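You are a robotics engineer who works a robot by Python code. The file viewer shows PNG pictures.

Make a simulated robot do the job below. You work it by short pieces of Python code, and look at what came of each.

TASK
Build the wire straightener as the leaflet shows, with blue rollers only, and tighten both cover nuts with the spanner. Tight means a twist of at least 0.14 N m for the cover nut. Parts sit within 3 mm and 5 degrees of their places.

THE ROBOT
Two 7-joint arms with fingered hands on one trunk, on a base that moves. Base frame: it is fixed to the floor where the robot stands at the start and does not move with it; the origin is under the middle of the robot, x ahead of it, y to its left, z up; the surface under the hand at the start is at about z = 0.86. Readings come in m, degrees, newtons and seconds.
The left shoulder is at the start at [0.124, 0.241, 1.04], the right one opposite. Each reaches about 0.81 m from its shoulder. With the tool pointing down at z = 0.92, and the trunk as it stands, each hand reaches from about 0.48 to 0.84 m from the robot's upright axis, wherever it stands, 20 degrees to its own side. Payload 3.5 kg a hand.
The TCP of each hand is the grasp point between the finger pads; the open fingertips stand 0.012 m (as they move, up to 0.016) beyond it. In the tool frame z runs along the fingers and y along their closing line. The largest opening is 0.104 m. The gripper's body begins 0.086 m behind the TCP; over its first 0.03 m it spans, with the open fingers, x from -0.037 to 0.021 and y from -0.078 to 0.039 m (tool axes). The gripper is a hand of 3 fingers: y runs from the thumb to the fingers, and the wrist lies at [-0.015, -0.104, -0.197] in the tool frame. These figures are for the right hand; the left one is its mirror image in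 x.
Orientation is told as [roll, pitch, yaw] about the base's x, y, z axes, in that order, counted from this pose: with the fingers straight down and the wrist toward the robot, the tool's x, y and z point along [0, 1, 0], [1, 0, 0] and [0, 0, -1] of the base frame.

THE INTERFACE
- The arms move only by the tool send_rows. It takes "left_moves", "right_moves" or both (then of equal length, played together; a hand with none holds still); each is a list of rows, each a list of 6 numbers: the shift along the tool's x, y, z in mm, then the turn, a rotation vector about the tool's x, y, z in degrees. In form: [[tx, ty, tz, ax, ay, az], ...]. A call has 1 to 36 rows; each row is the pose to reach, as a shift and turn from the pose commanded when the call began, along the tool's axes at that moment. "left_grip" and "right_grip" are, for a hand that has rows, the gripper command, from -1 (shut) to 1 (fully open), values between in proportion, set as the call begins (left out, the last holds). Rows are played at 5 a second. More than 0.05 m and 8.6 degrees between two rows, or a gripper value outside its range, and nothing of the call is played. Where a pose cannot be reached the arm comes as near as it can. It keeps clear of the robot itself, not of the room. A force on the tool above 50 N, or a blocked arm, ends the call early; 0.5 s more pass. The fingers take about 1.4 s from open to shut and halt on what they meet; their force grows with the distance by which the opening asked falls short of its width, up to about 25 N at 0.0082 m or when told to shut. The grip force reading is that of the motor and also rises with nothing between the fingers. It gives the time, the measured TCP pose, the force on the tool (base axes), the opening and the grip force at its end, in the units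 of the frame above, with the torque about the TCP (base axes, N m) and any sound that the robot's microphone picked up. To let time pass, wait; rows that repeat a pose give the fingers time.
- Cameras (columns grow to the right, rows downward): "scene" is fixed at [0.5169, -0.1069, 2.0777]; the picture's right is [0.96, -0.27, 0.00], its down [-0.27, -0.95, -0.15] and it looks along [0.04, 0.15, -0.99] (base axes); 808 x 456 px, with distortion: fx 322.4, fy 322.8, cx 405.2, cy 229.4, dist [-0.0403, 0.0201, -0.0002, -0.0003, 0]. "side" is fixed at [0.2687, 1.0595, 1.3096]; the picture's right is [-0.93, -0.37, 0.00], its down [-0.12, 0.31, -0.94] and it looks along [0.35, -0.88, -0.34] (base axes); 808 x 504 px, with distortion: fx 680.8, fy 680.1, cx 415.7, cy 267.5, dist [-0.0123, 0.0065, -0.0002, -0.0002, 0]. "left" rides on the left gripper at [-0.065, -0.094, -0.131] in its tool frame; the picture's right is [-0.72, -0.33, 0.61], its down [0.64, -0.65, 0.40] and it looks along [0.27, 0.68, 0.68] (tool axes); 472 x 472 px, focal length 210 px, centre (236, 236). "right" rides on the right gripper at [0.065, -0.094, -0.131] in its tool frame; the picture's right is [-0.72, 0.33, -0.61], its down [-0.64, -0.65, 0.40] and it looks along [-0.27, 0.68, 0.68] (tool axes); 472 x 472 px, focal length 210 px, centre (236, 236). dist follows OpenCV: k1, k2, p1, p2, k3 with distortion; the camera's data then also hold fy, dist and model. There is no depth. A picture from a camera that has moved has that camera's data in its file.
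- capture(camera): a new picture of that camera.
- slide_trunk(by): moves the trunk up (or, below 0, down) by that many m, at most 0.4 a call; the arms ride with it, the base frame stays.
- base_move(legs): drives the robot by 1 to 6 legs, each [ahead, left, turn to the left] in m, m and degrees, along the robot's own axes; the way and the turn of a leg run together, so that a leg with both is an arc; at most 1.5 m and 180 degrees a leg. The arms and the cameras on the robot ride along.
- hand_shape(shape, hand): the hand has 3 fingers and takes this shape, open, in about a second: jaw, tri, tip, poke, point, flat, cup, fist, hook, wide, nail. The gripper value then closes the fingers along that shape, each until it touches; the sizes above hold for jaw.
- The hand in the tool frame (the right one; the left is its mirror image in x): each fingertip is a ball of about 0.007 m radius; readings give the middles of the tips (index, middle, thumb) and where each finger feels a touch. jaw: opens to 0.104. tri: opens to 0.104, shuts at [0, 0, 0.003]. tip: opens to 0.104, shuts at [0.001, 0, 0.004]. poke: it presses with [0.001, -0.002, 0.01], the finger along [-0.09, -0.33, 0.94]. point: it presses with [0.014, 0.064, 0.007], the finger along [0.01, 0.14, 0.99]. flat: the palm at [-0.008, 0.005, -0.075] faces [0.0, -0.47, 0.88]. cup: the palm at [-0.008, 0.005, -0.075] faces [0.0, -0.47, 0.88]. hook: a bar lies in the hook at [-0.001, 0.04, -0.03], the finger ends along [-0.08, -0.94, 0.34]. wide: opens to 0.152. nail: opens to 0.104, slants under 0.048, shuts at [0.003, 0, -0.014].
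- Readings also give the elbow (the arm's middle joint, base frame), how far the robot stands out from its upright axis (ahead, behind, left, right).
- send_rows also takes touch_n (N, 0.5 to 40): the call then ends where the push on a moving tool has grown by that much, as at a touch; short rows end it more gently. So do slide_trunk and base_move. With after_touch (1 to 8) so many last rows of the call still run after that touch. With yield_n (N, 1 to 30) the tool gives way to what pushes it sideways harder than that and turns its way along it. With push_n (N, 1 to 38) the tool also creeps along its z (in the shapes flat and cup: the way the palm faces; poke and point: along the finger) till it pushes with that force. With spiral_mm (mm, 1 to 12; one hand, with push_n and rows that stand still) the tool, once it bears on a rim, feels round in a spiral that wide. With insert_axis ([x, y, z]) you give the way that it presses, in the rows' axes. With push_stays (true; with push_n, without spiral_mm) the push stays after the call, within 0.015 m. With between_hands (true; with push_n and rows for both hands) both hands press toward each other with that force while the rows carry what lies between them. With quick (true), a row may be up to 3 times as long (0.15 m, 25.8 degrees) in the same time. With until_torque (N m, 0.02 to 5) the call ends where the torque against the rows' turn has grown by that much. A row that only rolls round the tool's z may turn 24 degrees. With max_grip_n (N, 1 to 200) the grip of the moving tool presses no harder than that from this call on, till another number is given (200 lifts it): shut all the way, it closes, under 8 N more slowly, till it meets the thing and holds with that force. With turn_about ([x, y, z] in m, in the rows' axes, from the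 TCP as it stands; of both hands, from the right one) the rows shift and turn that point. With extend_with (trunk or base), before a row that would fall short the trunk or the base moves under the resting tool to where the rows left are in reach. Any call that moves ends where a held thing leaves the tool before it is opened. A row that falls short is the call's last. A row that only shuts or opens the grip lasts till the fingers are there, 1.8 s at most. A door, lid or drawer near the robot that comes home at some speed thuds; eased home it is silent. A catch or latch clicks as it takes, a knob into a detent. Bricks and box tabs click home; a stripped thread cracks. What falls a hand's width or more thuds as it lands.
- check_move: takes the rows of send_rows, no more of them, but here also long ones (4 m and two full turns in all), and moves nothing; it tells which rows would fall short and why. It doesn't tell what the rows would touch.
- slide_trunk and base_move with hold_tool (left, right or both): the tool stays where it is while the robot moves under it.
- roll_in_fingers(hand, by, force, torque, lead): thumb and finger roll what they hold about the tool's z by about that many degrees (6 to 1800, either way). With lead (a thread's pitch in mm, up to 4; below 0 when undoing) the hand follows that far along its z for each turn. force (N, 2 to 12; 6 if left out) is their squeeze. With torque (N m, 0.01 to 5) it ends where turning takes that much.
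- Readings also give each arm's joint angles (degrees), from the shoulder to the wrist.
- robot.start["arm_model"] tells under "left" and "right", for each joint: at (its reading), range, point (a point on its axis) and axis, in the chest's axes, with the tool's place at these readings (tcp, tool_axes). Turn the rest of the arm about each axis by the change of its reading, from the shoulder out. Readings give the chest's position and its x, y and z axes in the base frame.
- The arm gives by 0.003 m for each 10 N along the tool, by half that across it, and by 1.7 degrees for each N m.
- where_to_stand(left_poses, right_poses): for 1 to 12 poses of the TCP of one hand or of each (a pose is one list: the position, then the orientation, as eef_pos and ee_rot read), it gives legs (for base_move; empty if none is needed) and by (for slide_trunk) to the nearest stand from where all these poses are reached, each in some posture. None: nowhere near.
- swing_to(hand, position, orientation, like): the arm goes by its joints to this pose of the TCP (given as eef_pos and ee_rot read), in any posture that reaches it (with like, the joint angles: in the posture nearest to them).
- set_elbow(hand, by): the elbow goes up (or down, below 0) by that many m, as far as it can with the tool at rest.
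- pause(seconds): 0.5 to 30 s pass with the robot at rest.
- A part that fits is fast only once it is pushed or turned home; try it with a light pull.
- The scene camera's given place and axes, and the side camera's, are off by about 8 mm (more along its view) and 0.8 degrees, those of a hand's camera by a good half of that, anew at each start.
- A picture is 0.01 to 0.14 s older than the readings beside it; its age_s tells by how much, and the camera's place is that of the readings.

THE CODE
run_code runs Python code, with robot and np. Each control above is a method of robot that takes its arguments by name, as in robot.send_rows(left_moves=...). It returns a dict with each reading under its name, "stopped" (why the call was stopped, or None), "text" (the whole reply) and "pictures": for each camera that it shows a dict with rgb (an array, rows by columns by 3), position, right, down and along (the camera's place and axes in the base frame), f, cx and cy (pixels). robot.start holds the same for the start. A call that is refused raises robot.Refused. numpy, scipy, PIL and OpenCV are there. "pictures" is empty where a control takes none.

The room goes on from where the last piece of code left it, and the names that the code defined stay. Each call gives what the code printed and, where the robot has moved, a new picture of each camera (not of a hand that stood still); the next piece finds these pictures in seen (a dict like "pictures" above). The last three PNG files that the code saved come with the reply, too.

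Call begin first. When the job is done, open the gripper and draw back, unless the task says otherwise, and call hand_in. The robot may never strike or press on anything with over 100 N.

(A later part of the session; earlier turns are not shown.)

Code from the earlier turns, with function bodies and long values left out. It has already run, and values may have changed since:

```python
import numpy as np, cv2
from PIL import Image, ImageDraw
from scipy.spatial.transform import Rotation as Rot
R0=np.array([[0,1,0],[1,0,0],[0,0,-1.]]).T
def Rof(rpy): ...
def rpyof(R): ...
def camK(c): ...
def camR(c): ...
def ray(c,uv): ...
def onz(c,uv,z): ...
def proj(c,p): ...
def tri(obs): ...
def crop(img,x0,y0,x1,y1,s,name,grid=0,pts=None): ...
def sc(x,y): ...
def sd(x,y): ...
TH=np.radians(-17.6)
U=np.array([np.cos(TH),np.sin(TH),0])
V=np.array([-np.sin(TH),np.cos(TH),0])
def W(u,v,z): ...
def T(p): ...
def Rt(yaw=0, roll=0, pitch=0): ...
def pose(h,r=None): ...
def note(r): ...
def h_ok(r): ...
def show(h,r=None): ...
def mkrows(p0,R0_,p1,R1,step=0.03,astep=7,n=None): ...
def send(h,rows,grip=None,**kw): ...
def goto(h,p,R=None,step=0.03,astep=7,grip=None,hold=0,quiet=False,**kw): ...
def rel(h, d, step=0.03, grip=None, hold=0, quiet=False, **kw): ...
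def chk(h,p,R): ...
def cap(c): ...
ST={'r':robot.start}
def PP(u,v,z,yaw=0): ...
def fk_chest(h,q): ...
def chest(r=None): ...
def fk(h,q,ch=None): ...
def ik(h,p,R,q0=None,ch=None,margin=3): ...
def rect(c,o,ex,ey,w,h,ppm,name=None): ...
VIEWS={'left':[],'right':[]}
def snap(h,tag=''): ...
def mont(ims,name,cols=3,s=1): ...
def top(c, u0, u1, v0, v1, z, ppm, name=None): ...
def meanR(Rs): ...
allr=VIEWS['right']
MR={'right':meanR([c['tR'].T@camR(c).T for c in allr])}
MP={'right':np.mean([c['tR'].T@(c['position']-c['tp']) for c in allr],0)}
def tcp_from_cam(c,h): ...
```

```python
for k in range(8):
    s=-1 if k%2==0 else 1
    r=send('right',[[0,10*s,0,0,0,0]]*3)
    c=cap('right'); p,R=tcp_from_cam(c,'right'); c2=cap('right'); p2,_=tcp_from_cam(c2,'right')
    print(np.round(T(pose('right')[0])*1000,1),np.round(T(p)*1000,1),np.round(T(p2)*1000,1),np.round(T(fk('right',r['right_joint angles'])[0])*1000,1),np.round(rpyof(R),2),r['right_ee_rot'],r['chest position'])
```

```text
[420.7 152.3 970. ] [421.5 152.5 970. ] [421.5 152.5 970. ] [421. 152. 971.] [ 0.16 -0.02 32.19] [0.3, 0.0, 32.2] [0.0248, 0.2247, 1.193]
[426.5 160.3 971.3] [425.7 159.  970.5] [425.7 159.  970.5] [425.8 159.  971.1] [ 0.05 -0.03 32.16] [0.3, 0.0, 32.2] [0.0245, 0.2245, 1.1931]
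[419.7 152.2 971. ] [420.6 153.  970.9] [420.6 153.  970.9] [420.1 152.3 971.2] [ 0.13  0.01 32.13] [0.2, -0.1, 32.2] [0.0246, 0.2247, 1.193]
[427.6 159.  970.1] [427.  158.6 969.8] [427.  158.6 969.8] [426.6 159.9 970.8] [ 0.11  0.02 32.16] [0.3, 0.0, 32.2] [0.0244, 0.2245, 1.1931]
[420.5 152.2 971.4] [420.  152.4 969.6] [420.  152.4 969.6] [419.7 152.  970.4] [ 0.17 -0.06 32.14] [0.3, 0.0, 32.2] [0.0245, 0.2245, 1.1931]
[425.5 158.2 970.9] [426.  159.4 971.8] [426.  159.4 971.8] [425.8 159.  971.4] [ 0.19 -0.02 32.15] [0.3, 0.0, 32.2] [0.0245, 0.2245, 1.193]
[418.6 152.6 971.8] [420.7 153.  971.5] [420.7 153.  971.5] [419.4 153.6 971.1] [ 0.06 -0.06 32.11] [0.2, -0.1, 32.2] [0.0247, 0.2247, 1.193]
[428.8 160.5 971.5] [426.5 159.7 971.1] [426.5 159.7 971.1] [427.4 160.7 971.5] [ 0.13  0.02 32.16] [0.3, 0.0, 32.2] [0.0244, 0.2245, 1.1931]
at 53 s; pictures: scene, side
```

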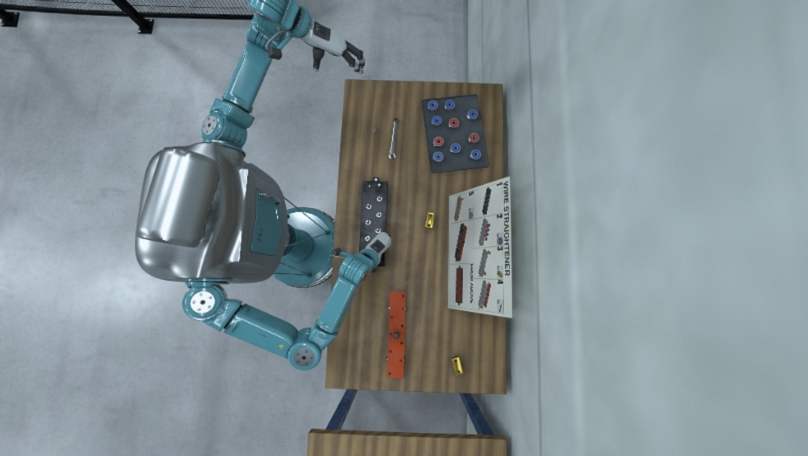

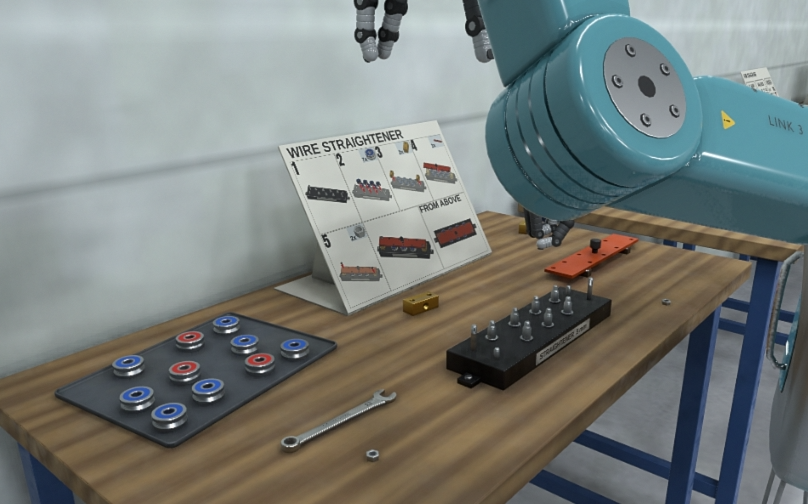

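```python
lib4=r'''
CMD={'left':None,'right':None}
def est(h):
    p,R=pose(h); pf,Rf,_=fk(h,ST['r'][h+'_joint angles'])
    return (p+pf)/2,meanR([R,Rf])
def cur(h):
    if CMD[h] is None: CMD[h]=est(h)
    return CMD[h]
def forget(h=None):
    for k in ([h] if h else ['left','right']): CMD[k]=None
def send(h,rows,grip=None,**kw):
    p0,Rc=cur(h)
    a={h+'_moves':[[float(x) for x in r] for r in rows]}
    if grip is not None: a[h+'_grip']=float(grip)
    r=note(robot.send_rows(**a,**kw))
    l=np.array(rows[-1],float); R1=Rc@Rot.from_rotvec(l[3:],degrees=True).as_matrix()
    ta=np.array(kw.get('turn_about',[0,0,0]),float)
    p1=p0+Rc@(ta+l[:3]/1000)-R1@ta
    if r['stopped'] or any(k in kw for k in('push_n','yield_n','spiral_mm')): CMD[h]=None
    else:
        pe,Re=est(h); F=np.linalg.norm(r[h+'_ft_force'])
        if np.linalg.norm(pe-p1)>0.003+0.0004*F or Rot.from_matrix(Re@R1.T).magnitude()>np.radians(1.5):
            print('  (off the aim by',np.round(T(pe-p1)*1000,1),'mm',np.round(np.degrees(Rot.from_matrix(Re@R1.T).magnitude()),1),'deg)')
        CMD[h]=(p1,R1)
    return r
def goto(h,p,R=None,step=0.03,astep=7,grip=None,hold=1,quiet=False,**kw):
    while True:
        p0,Rc=cur(h); R1=Rc if R is None else R
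        rows=mkrows(p0,Rc,np.array(p,float),R1,step,astep)
        more=len(rows)>36
        rows=(rows+[rows[-1]]*hold)[:36]
        r=send(h,rows,grip,**kw)
        if r['stopped'] or not more: break
    if not quiet: show(h)
    return r
def rel(h,d,step=0.03,grip=None,hold=1,quiet=False,**kw):
    p0,Rc=cur(h); return goto(h,p0+W(*d),Rc,step,grip=grip,hold=hold,quiet=quiet,**kw)
def show(h,r=None):
    r=r or ST['r']; p,R=est(h)
    e=Rot.from_matrix(Rot.from_euler('z',-TH).as_matrix()@R@R0.T).as_euler('xyz',degrees=True)
    print(h[0].upper(),'t=%.0f'%r['time'],np.round(T(p)*1000,1),np.round(e,1),'F',np.round(T(np.array(r[h+'_ft_force'])),1),'M',np.round(T(np.array(r[h+'_wrist_torque'])),2),'w %.1f'%(r[h+'_width']*1000),'gf',r[h+'_gripper_force'],'q',[int(x) for x in r[h+'_joint angles']],('STOP: '+r['stopped']) if r['stopped'] else '')
def snap(h,tag=''):
    c=dict(robot.capture(camera=h)['pictures'][h])
    c['tp'],c['tR']=pose(h); c['tag']=tag; c['h']=h; c['q']=ST['r'][h+'_joint angles']
    c['fp'],c['fR'],_=fk(h,c['q']); c['cmd']=CMD[h]; c['shape']=ST['r'][h+'_shape']; c['w']=ST['r'][h+'_width']
    VIEWS[h].append(c); return c
def mm(u,v,z): return W(u/1000,v/1000,z/1000)
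'''
open('lib4.py','w').write(lib4); exec(lib4)
for c in VIEWS['right']: c['fp'],c['fR'],_=fk('right',c['q']); c['shape']='fist'; c['cmd']=None
for (u,v,z,yaw,ro,pi) in [(0.40,0.22,0.98,40,0,25),(0.47,0.22,0.98,20,0,-25),(0.44,0.26,0.98,20,25,0),(0.42,0.24,0.98,30,-20,0),(0.43,0.28,0.98,-20,0,0),(0.43,0.14,0.98,-20,0,-10),(0.40,0.22,0.98,120,0,0)]:
    goto('right',W(u,v,z),Rt(yaw,ro,pi),step=0.03,hold=2); snap('right')
mont(VIEWS['right'][9:],'a.png')
```

```text
R t=54 [399.1 218.  977.8] [-0.1 25.  39.8] F [-0.4 -0.2 -0.1] M [-0.01 -0.   -0.01] w 0.1 gf 0.0 q [86, 9, -71, 80, 70, -93, 27] 
R t=56 [469.2 218.6 980. ] [ -0.3 -25.3  20.2] F [-0.7  0.2 -0.2] M [ 0.03  0.02 -0.01] w 0.1 gf 0.1 q [70, 24, -73, 110, 13, -70, 63] 
R t=58 [439.6 259.7 980.1] [24.9 -0.3 20.1] F [-0.  -0.3  1.1] M [ 0.01 -0.07 -0.01] w 0.1 gf 0.0 q [72, 20, -64, 96, 54, -65, 55] 
R t=60 [420.  239.6 980.3] [-20.2  -0.1  29.9] F [ 0.5  0.4 -0.3] M [-0.02  0.02  0.03] w 0.1 gf 0.1 q [87, 9, -83, 100, 39, -91, 49] 
R t=63 [429.8 277.8 979. ] [  0.1  -0.2 -20. ] F [ 0.4 -0.5  0. ] M [-0.02 -0.02  0.  ] w 0.1 gf 0.1 q [88, -3, -81, 82, 41, -104, 96] 
R t=64 [429.2 139.1 980.4] [  0.1 -10.4 -19.8] F [ 0.4 -0.4  0.2] M [-0.04 -0.02 -0.04] w 0.1 gf 0.1 q [90, 22, -88, 111, 36, -104, 102] 
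R t=69 [398.7 219.  979.6] [  0.   -0.1 120.2] F [ 0.1 -0.3  0.1] M [-0.01 -0.03  0.03] w 0.1 gf 0.1 q [91, 13, -81, 67, 116, -80, -70]
at 69 s; pictures: scene, right, side, a.png
```

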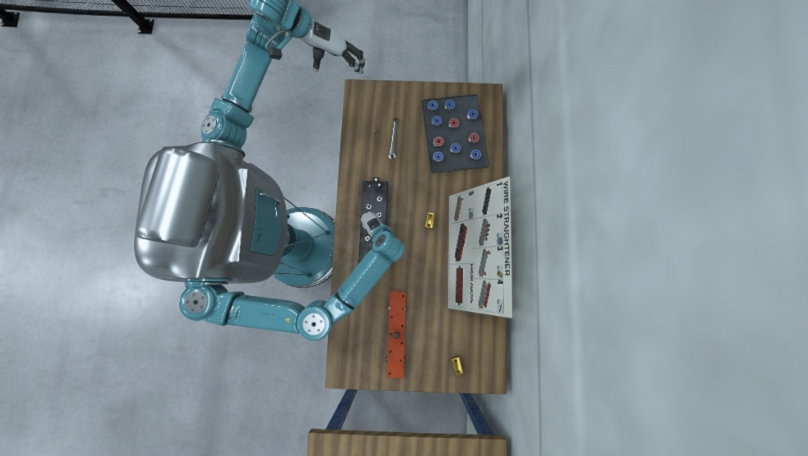

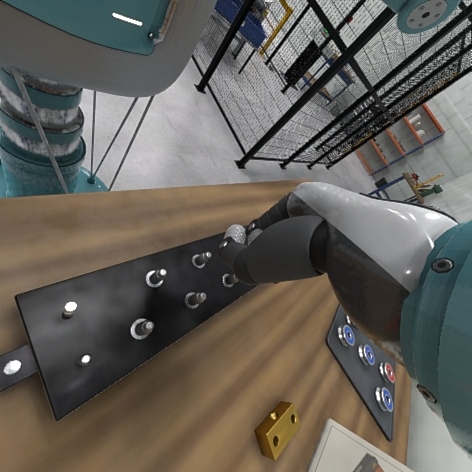

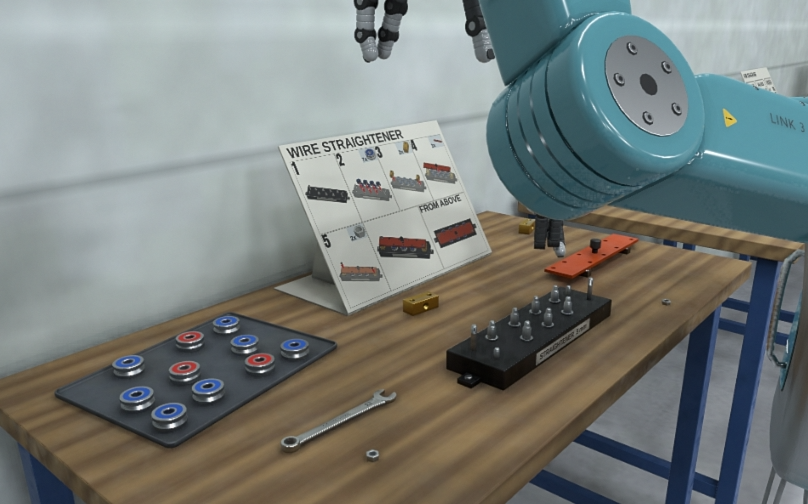

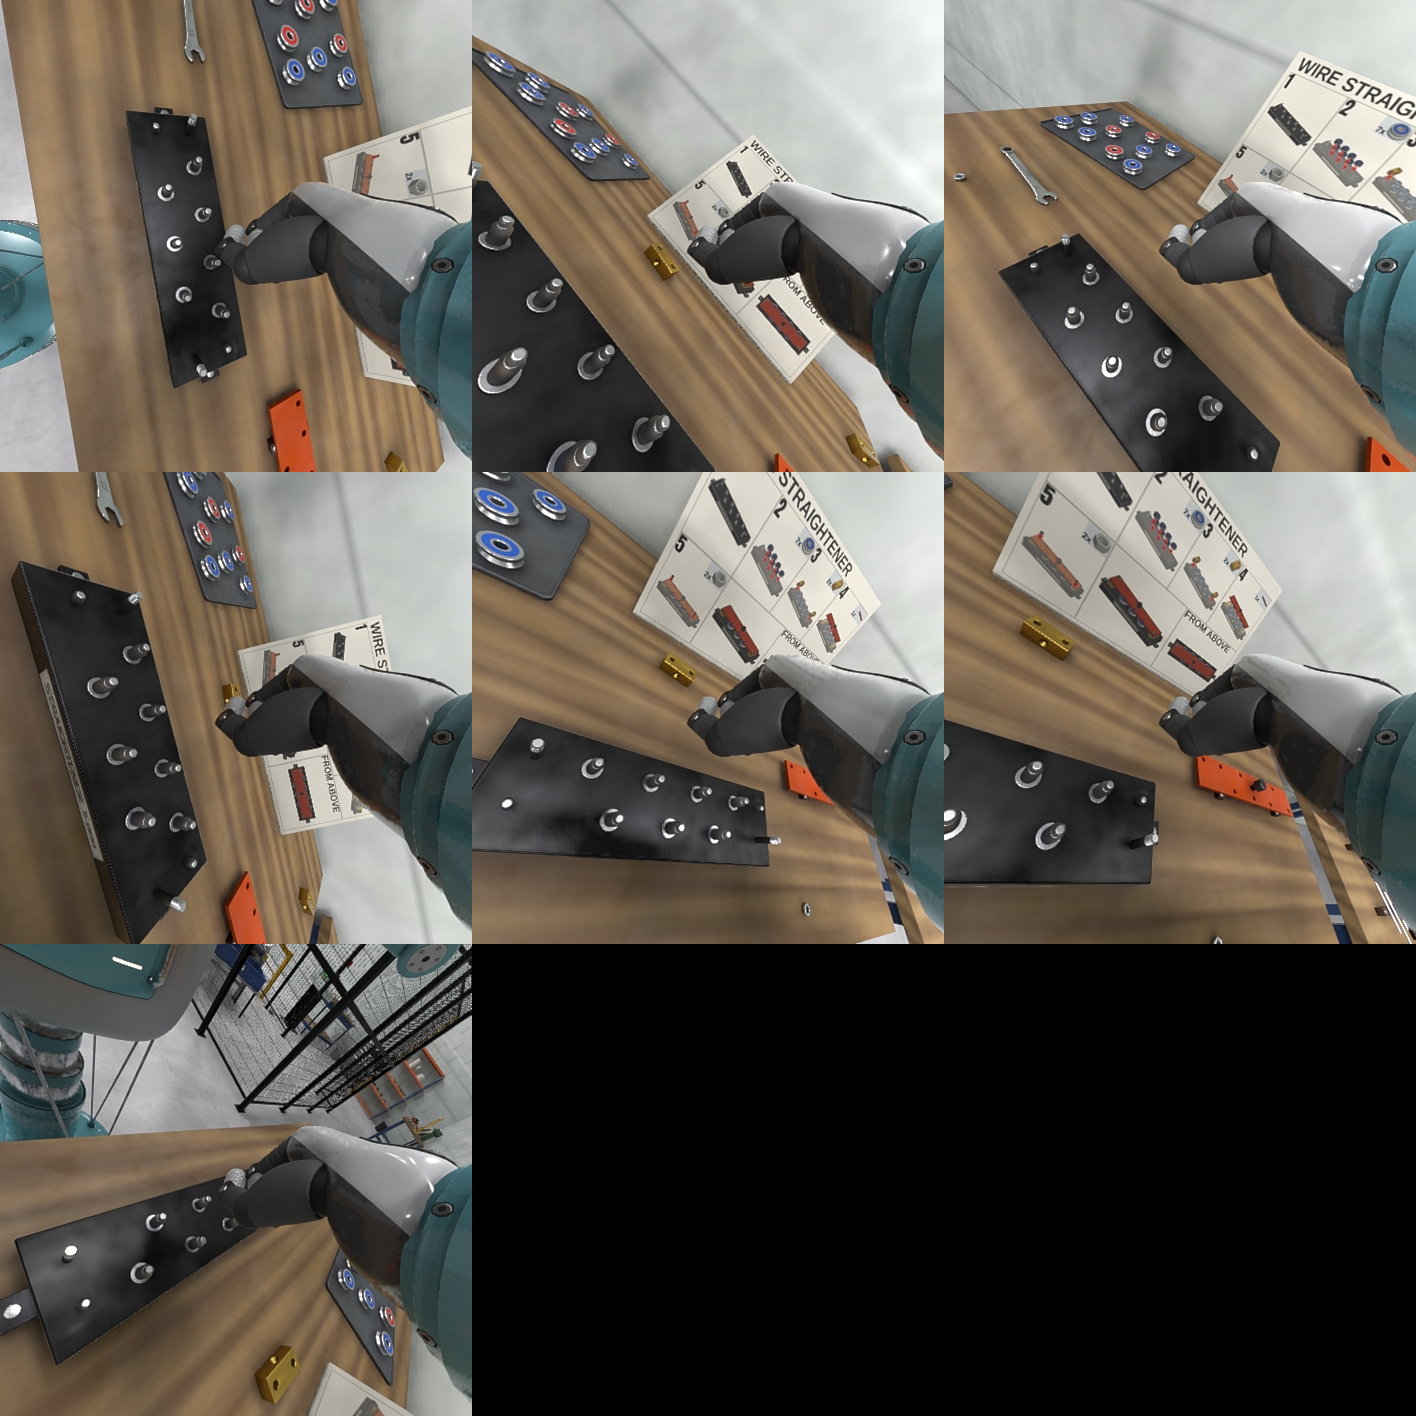

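```python
n0=len(VIEWS['right'])
for (u,v,z,yaw,ro,pi) in [(0.42,0.05,0.98,60,0,10),(0.36,-0.02,0.97,30,0,10),(0.50,-0.05,0.98,10,0,0),(0.52,-0.15,0.98,10,0,0),(0.53,-0.25,0.98,40,0,0),(0.68,-0.26,0.98,0,0,-15)]:
    goto('right',W(u,v,z),Rt(yaw,ro,pi),step=0.03,hold=2); snap('right')
mont(VIEWS['right'][n0:],'a.png')
```

```text
R t=71 [418.2  49.4 981.6] [-0.   9.6 60. ] F [ 0.9  0.1 -1.2] M [ 0.01  0.01 -0.01] w 0.1 gf 0.0 q [99, 46, -91, 98, 95, -62, -9] 
R t=73 [358.6 -21.4 971.8] [ 0.2  9.8 29.8] F [-0.4 -0.  -0.1] M [-0.01  0.02 -0.01] w 0.1 gf 0.1 q [101, 65, -96, 121, 77, -62, 29] 
  (off the aim by [-1.7 -2.8  1.2] mm 0.5 deg)
R t=74 [498.3 -52.8 981.2] [ 0.1 -0.4 10. ] F [-0.5 -0.4 -0.3] M [-0.04  0.01  0.03] w 0.1 gf 0.1 q [101, 54, -96, 96, 68, -55, 39] 
R t=76 [ 520.1 -150.   982.8] [ 0.1 -0.4 10.1] F [-0.2  0.6 -0.6] M [-0.02 -0.02 -0.01] w 0.1 gf 0.1 q [98, 59, -92, 82, 80, -51, 16] 
R t=77 [ 529.7 -249.2  982.7] [ 0.  -0.6 40.2] F [-0.6 -0.1 -0.5] M [0.03 0.01 0.03] w 0.1 gf 0.1 q [93, 46, -80, 30, 115, -71, -62] 
  (off the aim by [-106.9    8.2    1.5] mm 30.4 deg)
R t=78 [ 573.1 -251.8  981.5] [-1.4 -4.6 28.8] F [-0.3  0.4 -1.2] M [-0.   -0.03 -0.01] w 0.1 gf 0.1 q [95, 33, -83, 6, 121, -66, -65]
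at 78 s; pictures: scene, right, side, a.png
```

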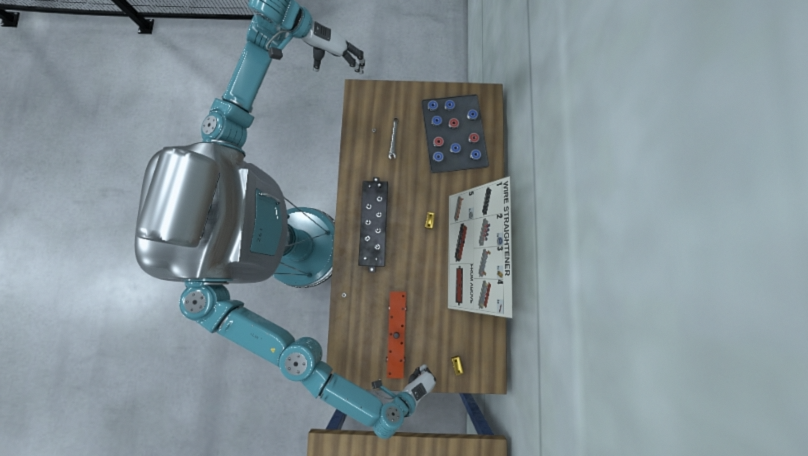

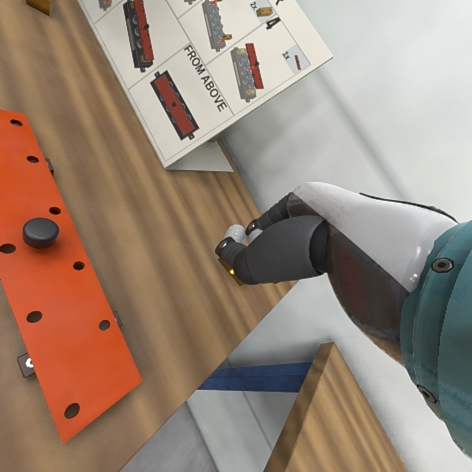

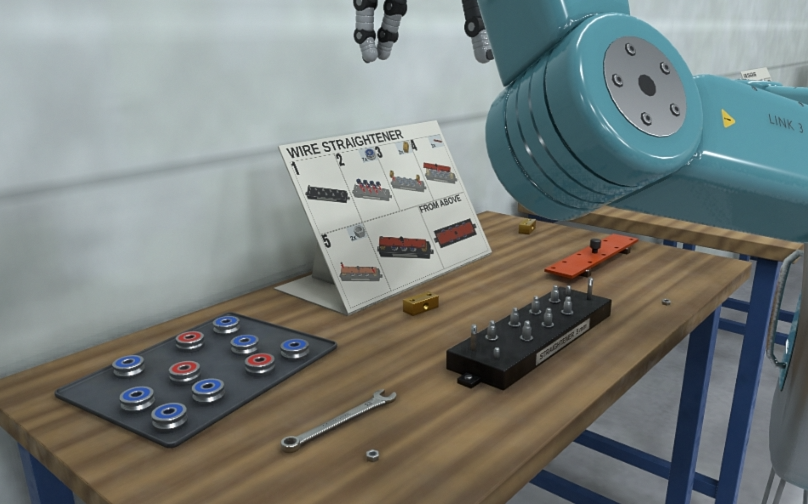

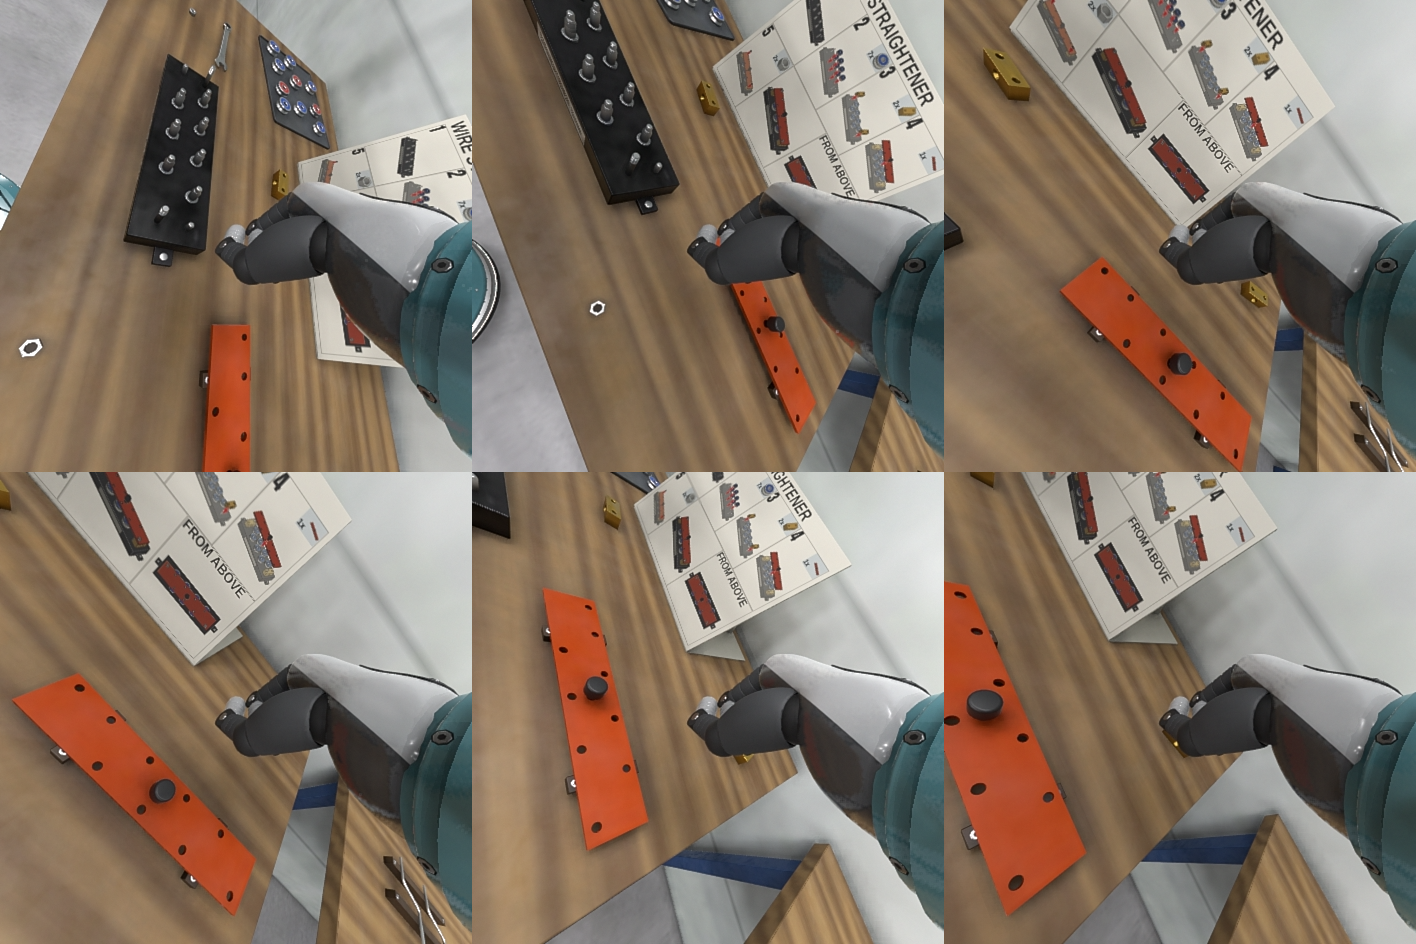

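```python
print(ST['r']['text'][:400]); print([k for k in ST['r'].keys()])
lib5=r'''
def send(h,rows,grip=None,**kw):
    p0,Rc=cur(h)
    a={h+'_moves':[[float(x) for x in r] for r in rows]}
    if grip is not None: a[h+'_grip']=float(grip)
    r=note(robot.send_rows(**a,**kw))
    l=np.array(rows[-1],float); R1=Rc@Rot.from_rotvec(l[3:],degrees=True).as_matrix()
    ta=np.array(kw.get('turn_about',[0,0,0]),float)
    p1=p0+Rc@(ta+l[:3]/1000)-R1@ta
    for line in extra(r): print('  >>',line)
    if r['stopped'] or any(k in kw for k in('push_n','yield_n','spiral_mm')): CMD[h]=None
    else:
        pe,Re=est(h); F=np.linalg.norm(r[h+'_ft_force'])
        CMD[h]=(p1,R1)
        if np.linalg.norm(pe-p1)>0.004+0.0004*F or Rot.from_matrix(Re@R1.T).magnitude()>np.radians(2.0):
            print('  (off the aim by',np.round(T(pe-p1)*1000,1),'mm',np.round(np.degrees(Rot.from_matrix(Re@R1.T).magnitude()),1),'deg)')
            CMD[h]=None
    return r
STD=set(robot.start.keys())
def extra(r):
    return [l for l in r['text'].split('\n') if l.split(':')[0] not in STD and l.strip()]
'''
open('lib5.py','w').write(lib5); exec(lib5)
forget('right')
goto('right',W(0.42,-0.10,1.08),Rt(30),step=0.04)
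c0,A0=chest(); b0=np.r_[ST['r']['robot x, y, heading'][:2],0]; print(T(b0),T(c0))
rollers=[(0.633,0.525),(0.608,0.74),(0.767,0.704),(0.778,0.537),(0.70,0.56),(0.625,0.675),(0.675,0.74)]
for du,dv in [(0.0,0.15),(0.05,0.2),(0.05,0.12),(0.10,0.2)]:
    ch=(c0+W(du,dv,0),A0); print('stand',du,dv)
    for yaw in (-60,-30,0):
        s=''
        for (u,v,z) in [(a,b,0.87) for a,b in rollers]+[(0.37,0.2,0.9),(0.41,0.17,0.9),(0.37,0.32,0.9),(0.41,0.35,0.9),(0.37,0.32,0.97)]:
            q,e=ik('left',W(u,v,z),Rt(yaw),ch=ch,q0=[80,40,-60,90,60,-80,30]); s+=' %s'%('%d/%d'%(q[3],q[5]) if e<1 else 'x')
        print('  ',yaw,s)
```

```text
time: 78.2
left_eef_pos: [0.4909, 0.4736, 1.2902]
left_ee_rot: [-0.1, 0.0, -17.9]
left_ft_force: [-0.4, 0.7, -0.5]
left_wrist_torque: [0.0, -0.01, 0.02]
left_width: 0.1038
left_gripper_force: 0.1
left_shape: jaw
left_fingertips: [[-0.0059, 0.0579, 0.0029], [0.0112, 0.059, 0.0043], [0.0004, -0.0595, 0.0016]]
left_joint angles: [117.6, 65.8, -50.3, 101.1, 87.5, -114.8, 32.3]
left_elbow: [0.3206, 0.6
['stopped', 'text', 'time', 'left_eef_pos', 'left_ee_rot', 'left_ft_force', 'left_wrist_torque', 'left_width', 'left_gripper_force', 'left_shape', 'left_fingertips', 'left_joint angles', 'left_elbow', 'right_eef_pos', 'right_ee_rot', 'right_ft_force', 'right_wrist_torque', 'right_width', 'right_gripper_force', 'right_shape', 'right_fingertips', 'right_joint angles', 'right_elbow', 'right hand out of reach, approached as far as the arm can', "right joints allow a turn about the tool's z of", 'trunk travel left (down, up)', 'robot x, y, heading', 'stands out', 'chest position', 'chest axes', 'pictures']
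  >> right joints allow a turn about the tool's z of: [190.0, -110.0]
R t=81 [ 418.4 -102.4 1079.8] [ 0.  -0.1 29.8] F [0.1 0.3 0.4] M [ 0.04 -0.02 -0.02] w 0.1 gf 0.0 q [105, 71, -83, 104, 93, -65, 4] 
[-0.093   0.2203  0.    ] [-0.0453  0.2204  1.1965]
stand 0.0 0.15
   -60  x x x x x x x 79/-61 59/-55 100/-64 94/-62 103/-63
   -30  x x x x x x x 82/-75 63/-62 105/-72 101/-70 108/-80
   0  34/-52 42/-49 x x x 40/-49 x 73/-89 x 101/-94 98/-90 104/-101
stand 0.05 0.2
   -60  11/-60 x x x x x x 79/-61 59/-55 104/-66 100/-64 107/-61
   -30  53/-52 58/-55 x x x 56/-53 x 79/-70 x 106/-78 104/-75 109/-86
   0  59/-63 72/-56 x x x 68/-58 38/-49 x x 100/-99 99/-97 103/-102
stand 0.05 0.12
   -60  11/-63 x x x x x x 97/-62 82/-60 115/-68 109/-64 118/-74
   -30  55/-52 42/-59 x x x 47/-56 x 98/-75 84/-69 120/-84 115/-79 123/-84
   0  65/-61 63/-51 x x 11/-44 64/-53 x 91/-94 75/-92 116/-102 113/-100 119/-102
stand 0.1 0.2
   -60  58/-58 56/-67 x x x 57/-65 x 89/-62 73/-57 113/-72 111/-69 116/-69
   -30  74/-55 77/-55 x x 45/-50 77/-56 49/-56 87/-76 x 115/-84 114/-86 118/-85
   0  78/-68 88/-59 x x 54/-59 86/-63 65/-54 x x 107/-103 108/-101 110/-107
at 81 s; pictures: scene, right, side
```

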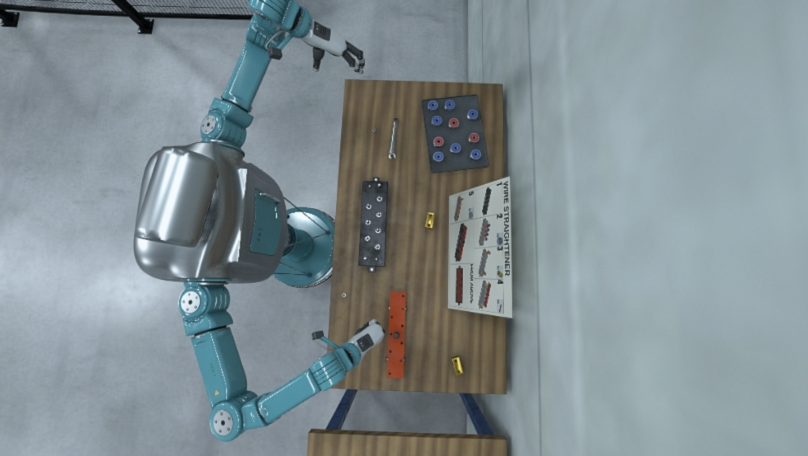

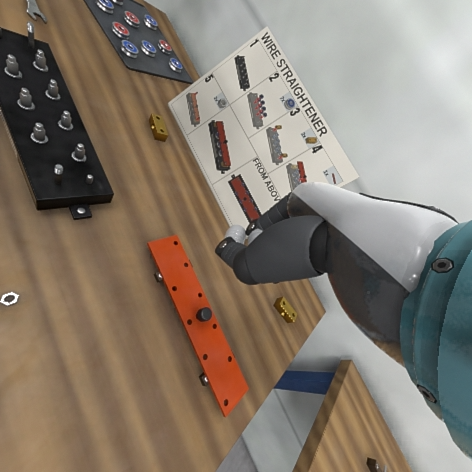

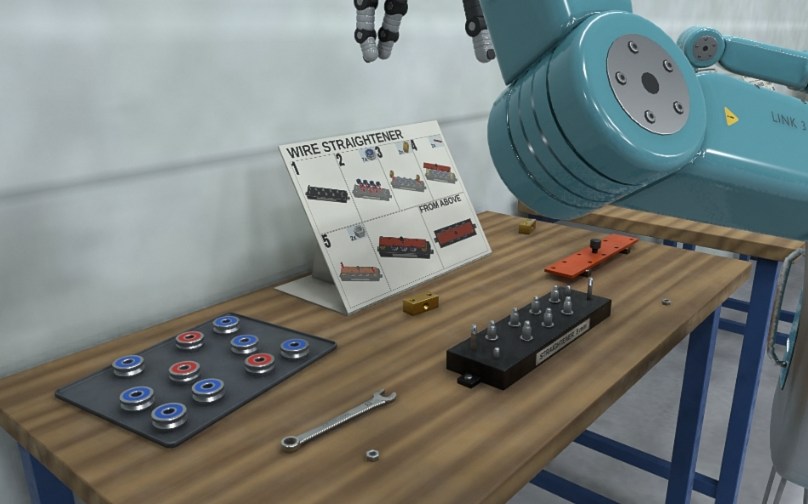

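```python
def chest_at(u,v,zc,hd=0):
    f=(zc-1.0453)/(1.1928-1.0453); x=0.1076+f*(0.053-0.1076); pit=16.9+f*(7.96-16.9)
    Rz=Rot.from_euler('z',np.degrees(TH)+hd,degrees=True).as_matrix()
    return W(u,v,zc)+Rz@np.array([x,0,0]),Rz@Rot.from_euler('y',pit,degrees=True).as_matrix()
for st in [(0.0,0.33,1.10,0),(0.0,0.33,1.045,0),(0.0,0.40,1.08,-15),(0.02,0.33,1.12,0),(0.0,0.45,1.10,-30)]:
    ch=chest_at(*st); print('stand',st)
    for yaw in (-60,-30,0):
        s=''
        for (u,v,z) in [(a,b,0.87) for a,b in rollers]+[(0.767,0.704,0.95),(0.37,0.2,0.9),(0.41,0.17,0.9),(0.37,0.32,0.9),(0.41,0.35,0.9),(0.37,0.32,0.97)]:
            q,e=ik('left',W(u,v,z),Rt(yaw),ch=ch,q0=[100,50,-60,90,70,-80,30]); s+=' %s'%('%d/%d'%(q[3],q[5]) if e<1 else 'x')
        print('  ',yaw,s)
```

```text
stand (0.0, 0.33, 1.1, 0)
   -60  76/-68 58/-80 x x 42/-73 64/-74 x x 116/-71 104/-65 136/-76 131/-73 133/-81
   -30  91/-63 80/-61 x x 67/-62 84/-60 55/-66 x 116/-89 104/-81 138/-94 136/-90 136/-98
   0  98/-77 93/-59 29/-56 37/-60 77/-68 95/-65 73/-61 26/-64 107/-111 95/-102 133/-110 132/-109 131/-101
stand (0.0, 0.33, 1.045, 0)
   -60  83/-74 66/-85 x x 54/-76 72/-79 29/-90 x 118/-73 106/-68 138/-84 134/-80 132/-85
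   -30  97/-71 86/-68 x 35/-65 75/-68 90/-68 64/-72 x 117/-93 106/-88 140/-99 138/-94 134/-100
   0  103/-85 99/-67 45/-64 51/-69 84/-76 101/-73 80/-68 38/-71 108/-103 96/-106 134/-108 134/-107 129/-107
stand (0.0, 0.4, 1.08, -15)
   -60  98/-64 86/-64 x 37/-73 76/-68 91/-63 65/-76 x 119/-79 107/-68 x 140/-82 138/-90
   -30  110/-66 102/-50 56/-65 63/-63 91/-63 106/-53 85/-56 54/-75 115/-92 104/-89 x x 137/-102
   0  114/-86 114/-58 71/-65 71/-71 98/-77 115/-66 97/-60 69/-74 104/-110 93/-109 133/-111 135/-111 129/-111
stand (0.02, 0.33, 1.12, 0)
   -60  80/-65 62/-76 x x 49/-70 68/-72 11/-82 x 118/-72 106/-72 138/-76 134/-73 137/-82
   -30  95/-60 83/-56 x 25/-57 72/-60 87/-57 60/-64 x 117/-90 106/-91 140/-95 138/-89 139/-95
   0  101/-76 96/-56 39/-55 45/-60 81/-67 98/-62 77/-61 40/-64 108/-111 96/-106 134/-111 134/-111 133/-101
stand (0.0, 0.45, 1.1, -30)
   -60  109/-50 97/-58 48/-74 61/-67 89/-55 101/-51 79/-59 47/-85 122/-84 112/-80 x x x
   -30  120/-58 112/-39 73/-51 79/-60 103/-54 115/-43 96/-43 72/-66 118/-104 108/-90 x x x
   0  124/-83 122/-52 85/-55 85/-71 108/-73 124/-60 107/-51 84/-69 106/-111 96/-111 135/-111 139/-111 133/-111
at 81 s; pictures: none, as the robot has not moved
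```

```python
lib5=lib5.replace("not in STD and l.strip()","not in STD and l.strip() and 'joints allow' not in l"); open('lib5.py','w').write(lib5); exec(lib5)
note(robot.hand_shape(shape='fist',hand='left')); forget()
goto('left',W(0.45,0.50,1.10),Rt(-20),step=0.04)
for (u,v,z,yaw,ro,pi) in [(0.42,0.46,0.97,-50,0,0),(0.42,0.38,0.97,-50,0,0),(0.43,0.38,0.97,0,0,0),(0.43,0.30,0.97,0,0,0),(0.43,0.24,0.98,20,0,0),(0.42,0.24,0.97,-30,0,0),(0.40,0.24,0.97,-60,0,0),(0.42,0.32,0.97,-95,0,0),(0.40,0.32,0.98,-120,0,0),(0.40,0.30,0.98,-40,0,25),(0.46,0.32,0.99,-20,0,-20),(0.44,0.26,0.98,-20,-25,0),(0.42,0.30,0.98,-30,20,0),(0.43,0.30,0.96,-25,0,0),(0.40,0.42,0.98,-30,0,10)]:
    goto('left',W(u,v,z),Rt(yaw,ro,pi),step=0.03,hold=2); snap('left')
mont(VIEWS['left'][:9],'a.png');mont(VIEWS['left'][9:],'b.png')
```

```text
L t=84 [ 450.5  499.4 1100. ] [ -0.3   0.2 -20.1] F [ 0.3  0.1 -0.1] M [ 0.03  0.01 -0.02] w 96.0 gf 0.1 q [92, 59, -62, 103, 78, -78, 22] 
  >> left_mean force: [-0.12, -0.3, -0.21]
  >> right_mean force: [-0.44, 0.36, 0.04]
L t=86 [419.5 459.4 970.6] [  0.  -0. -50.] F [ 0.  -0.1  0.1] M [-0.01 -0.01 -0.02] w 96.0 gf 0.0 q [76, 61, -66, 105, 86, -60, -9] 
  >> left_mean force: [-0.07, -0.17, 0.3]
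  >> right_mean force: [0.17, -0.01, 0.27]
L t=87 [421.4 380.8 968.6] [ -0.    0.1 -50. ] F [-0.1 -0.3 -0.1] M [-0.03  0.02  0.  ] w 96.0 gf 0.1 q [77, 50, -68, 107, 76, -62, 4] 
  >> left_mean force: [0.11, 0.38, -0.21]
  >> right_mean force: [0.27, -0.36, -0.21]
L t=89 [430.1 380.  968.4] [ 0.2  0.3 -0. ] F [-0.1 -1.2  0.7] M [ 0.02 -0.06 -0.03] w 96.0 gf 0.0 q [78, 42, -70, 115, 45, -87, 67] 
  >> left_mean force: [0.18, -0.21, 0.07]
  >> right_mean force: [0.32, 0.17, 0.04]
L t=90 [429.7 300.7 968.4] [ 0.3  0.3 -0.1] F [ 0.3 -0.4 -0.9] M [ 0.   -0.01  0.01] w 96.0 gf 0.2 q [80, 28, -73, 110, 41, -93, 73] 
  >> left_mean force: [0.0, -0.12, -0.4]
  >> right_mean force: [0.3, -0.12, 0.28]
L t=91 [431.3 240.9 979.5] [ 0.   0.2 19.9] F [ 0.4 -0.8  0.1] M [-0.    0.01  0.02] w 96.0 gf 0.1 q [83, 10, -76, 97, 39, -108, 93] 
  >> left_mean force: [-0.26, -0.34, 0.03]
  >> right_mean force: [-0.25, -0.02, -0.08]
L t=94 [421.2 240.8 970.2] [ -0.1  -0.  -30.1] F [ 0.6 -0.5  0.1] M [ 0.    0.   -0.02] w 96.0 gf 0.1 q [84, 26, -78, 106, 52, -73, 50] 
  >> left_mean force: [-0.1, 0.25, 0.09]
  >> right_mean force: [0.16, -0.19, -0.11]
L t=95 [401.5 241.  970.3] [  0.1  -0.  -60.2] F [ 0.3 -1.  -0.5] M [-0.03  0.01  0.  ] w 96.0 gf 0.0 q [84, 30, -76, 103, 72, -62, 12] 
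  >> left_mean force: [-0.17, 0.56, -0.28]
  >> right_mean force: [0.04, 0.3, -0.13]
L t=97 [421.1 320.8 970.4] [ -0.1  -0.4 -95.2] F [0.6 0.3 0.8] M [-0.03  0.03 -0.02] w 96.0 gf 0.2 q [82, 33, -70, 83, 104, -74, -50] 
  >> left_mean force: [0.34, 0.11, 0.14]
  >> right_mean force: [-0.06, -0.24, 0.0]
L t=98 [400.  320.5 979.3] [  -0.1    0.1 -120.1] F [0.3 0.3 0.5] M [ 0.    0.   -0.01] w 96.0 gf 0.0 q [84, 27, -69, 76, 110, -89, -71] 
  >> left_mean force: [0.23, 0.17, 0.22]
  >> right_mean force: [-0.06, 0.16, -0.21]
L t=101 [399.5 300.5 979. ] [ -0.4  24.9 -40.3] F [ 0.1  0.  -1.5] M [ 0.    0.03 -0.02] w 96.0 gf 0.0 q [95, 25, -84, 91, 83, -83, 26] 
  >> left_mean force: [0.11, -0.16, 0.29]
  >> right_mean force: [-0.12, -0.09, -0.41]
L t=104 [459.1 321.4 989.1] [ -0.1 -19.8 -20.1] F [-0.  -0.2 -0.5] M [0.01 0.01 0.  ] w 96.0 gf 0.0 q [83, 44, -82, 119, 29, -62, 66] 
  >> left_mean force: [-0.18, -0.27, -0.07]
  >> right_mean force: [-0.17, -0.05, 0.02]
L t=105 [438.7 261.4 978.8] [-25.2  -0.  -20.1] F [-1.3  0.4 -0.3] M [ 0.01  0.   -0.01] w 96.0 gf 0.1 q [83, 38, -79, 103, 67, -52, 56] 
  >> left_mean force: [0.0, 0.11, -0.02]
  >> right_mean force: [0.11, 0.16, 0.35]
L t=107 [419.9 300.6 979.9] [ 19.9   0.1 -30.2] F [-0.8 -0.1  0.9] M [ 0.02  0.01 -0.02] w 96.0 gf 0.1 q [97, 29, -93, 114, 47, -81, 53] 
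  >> left_mean force: [0.08, -0.44, 0.02]
  >> right_mean force: [0.15, -0.08, -0.01]
L t=108 [429.3 298.8 960.3] [ -0.2   0.1 -25.2] F [ 0.3  0.1 -0.5] M [ 0.   -0.01  0.  ] w 96.0 gf 0.0 q [90, 36, -86, 109, 54, -67, 54] 
  >> left_mean force: [-0.06, 0.32, 0.18]
  >> right_mean force: [0.14, 0.08, -0.08]
L t=110 [399.9 419.8 980.8] [ -0.2  10.  -29.9] F [ 0.5 -0.3 -0.9] M [ 0.   -0.01 -0.01] w 96.0 gf 0.1 q [95, 54, -86, 112, 76, -68, 30]
at 110 s; pictures: scene, left, side, a.png, b.png
```

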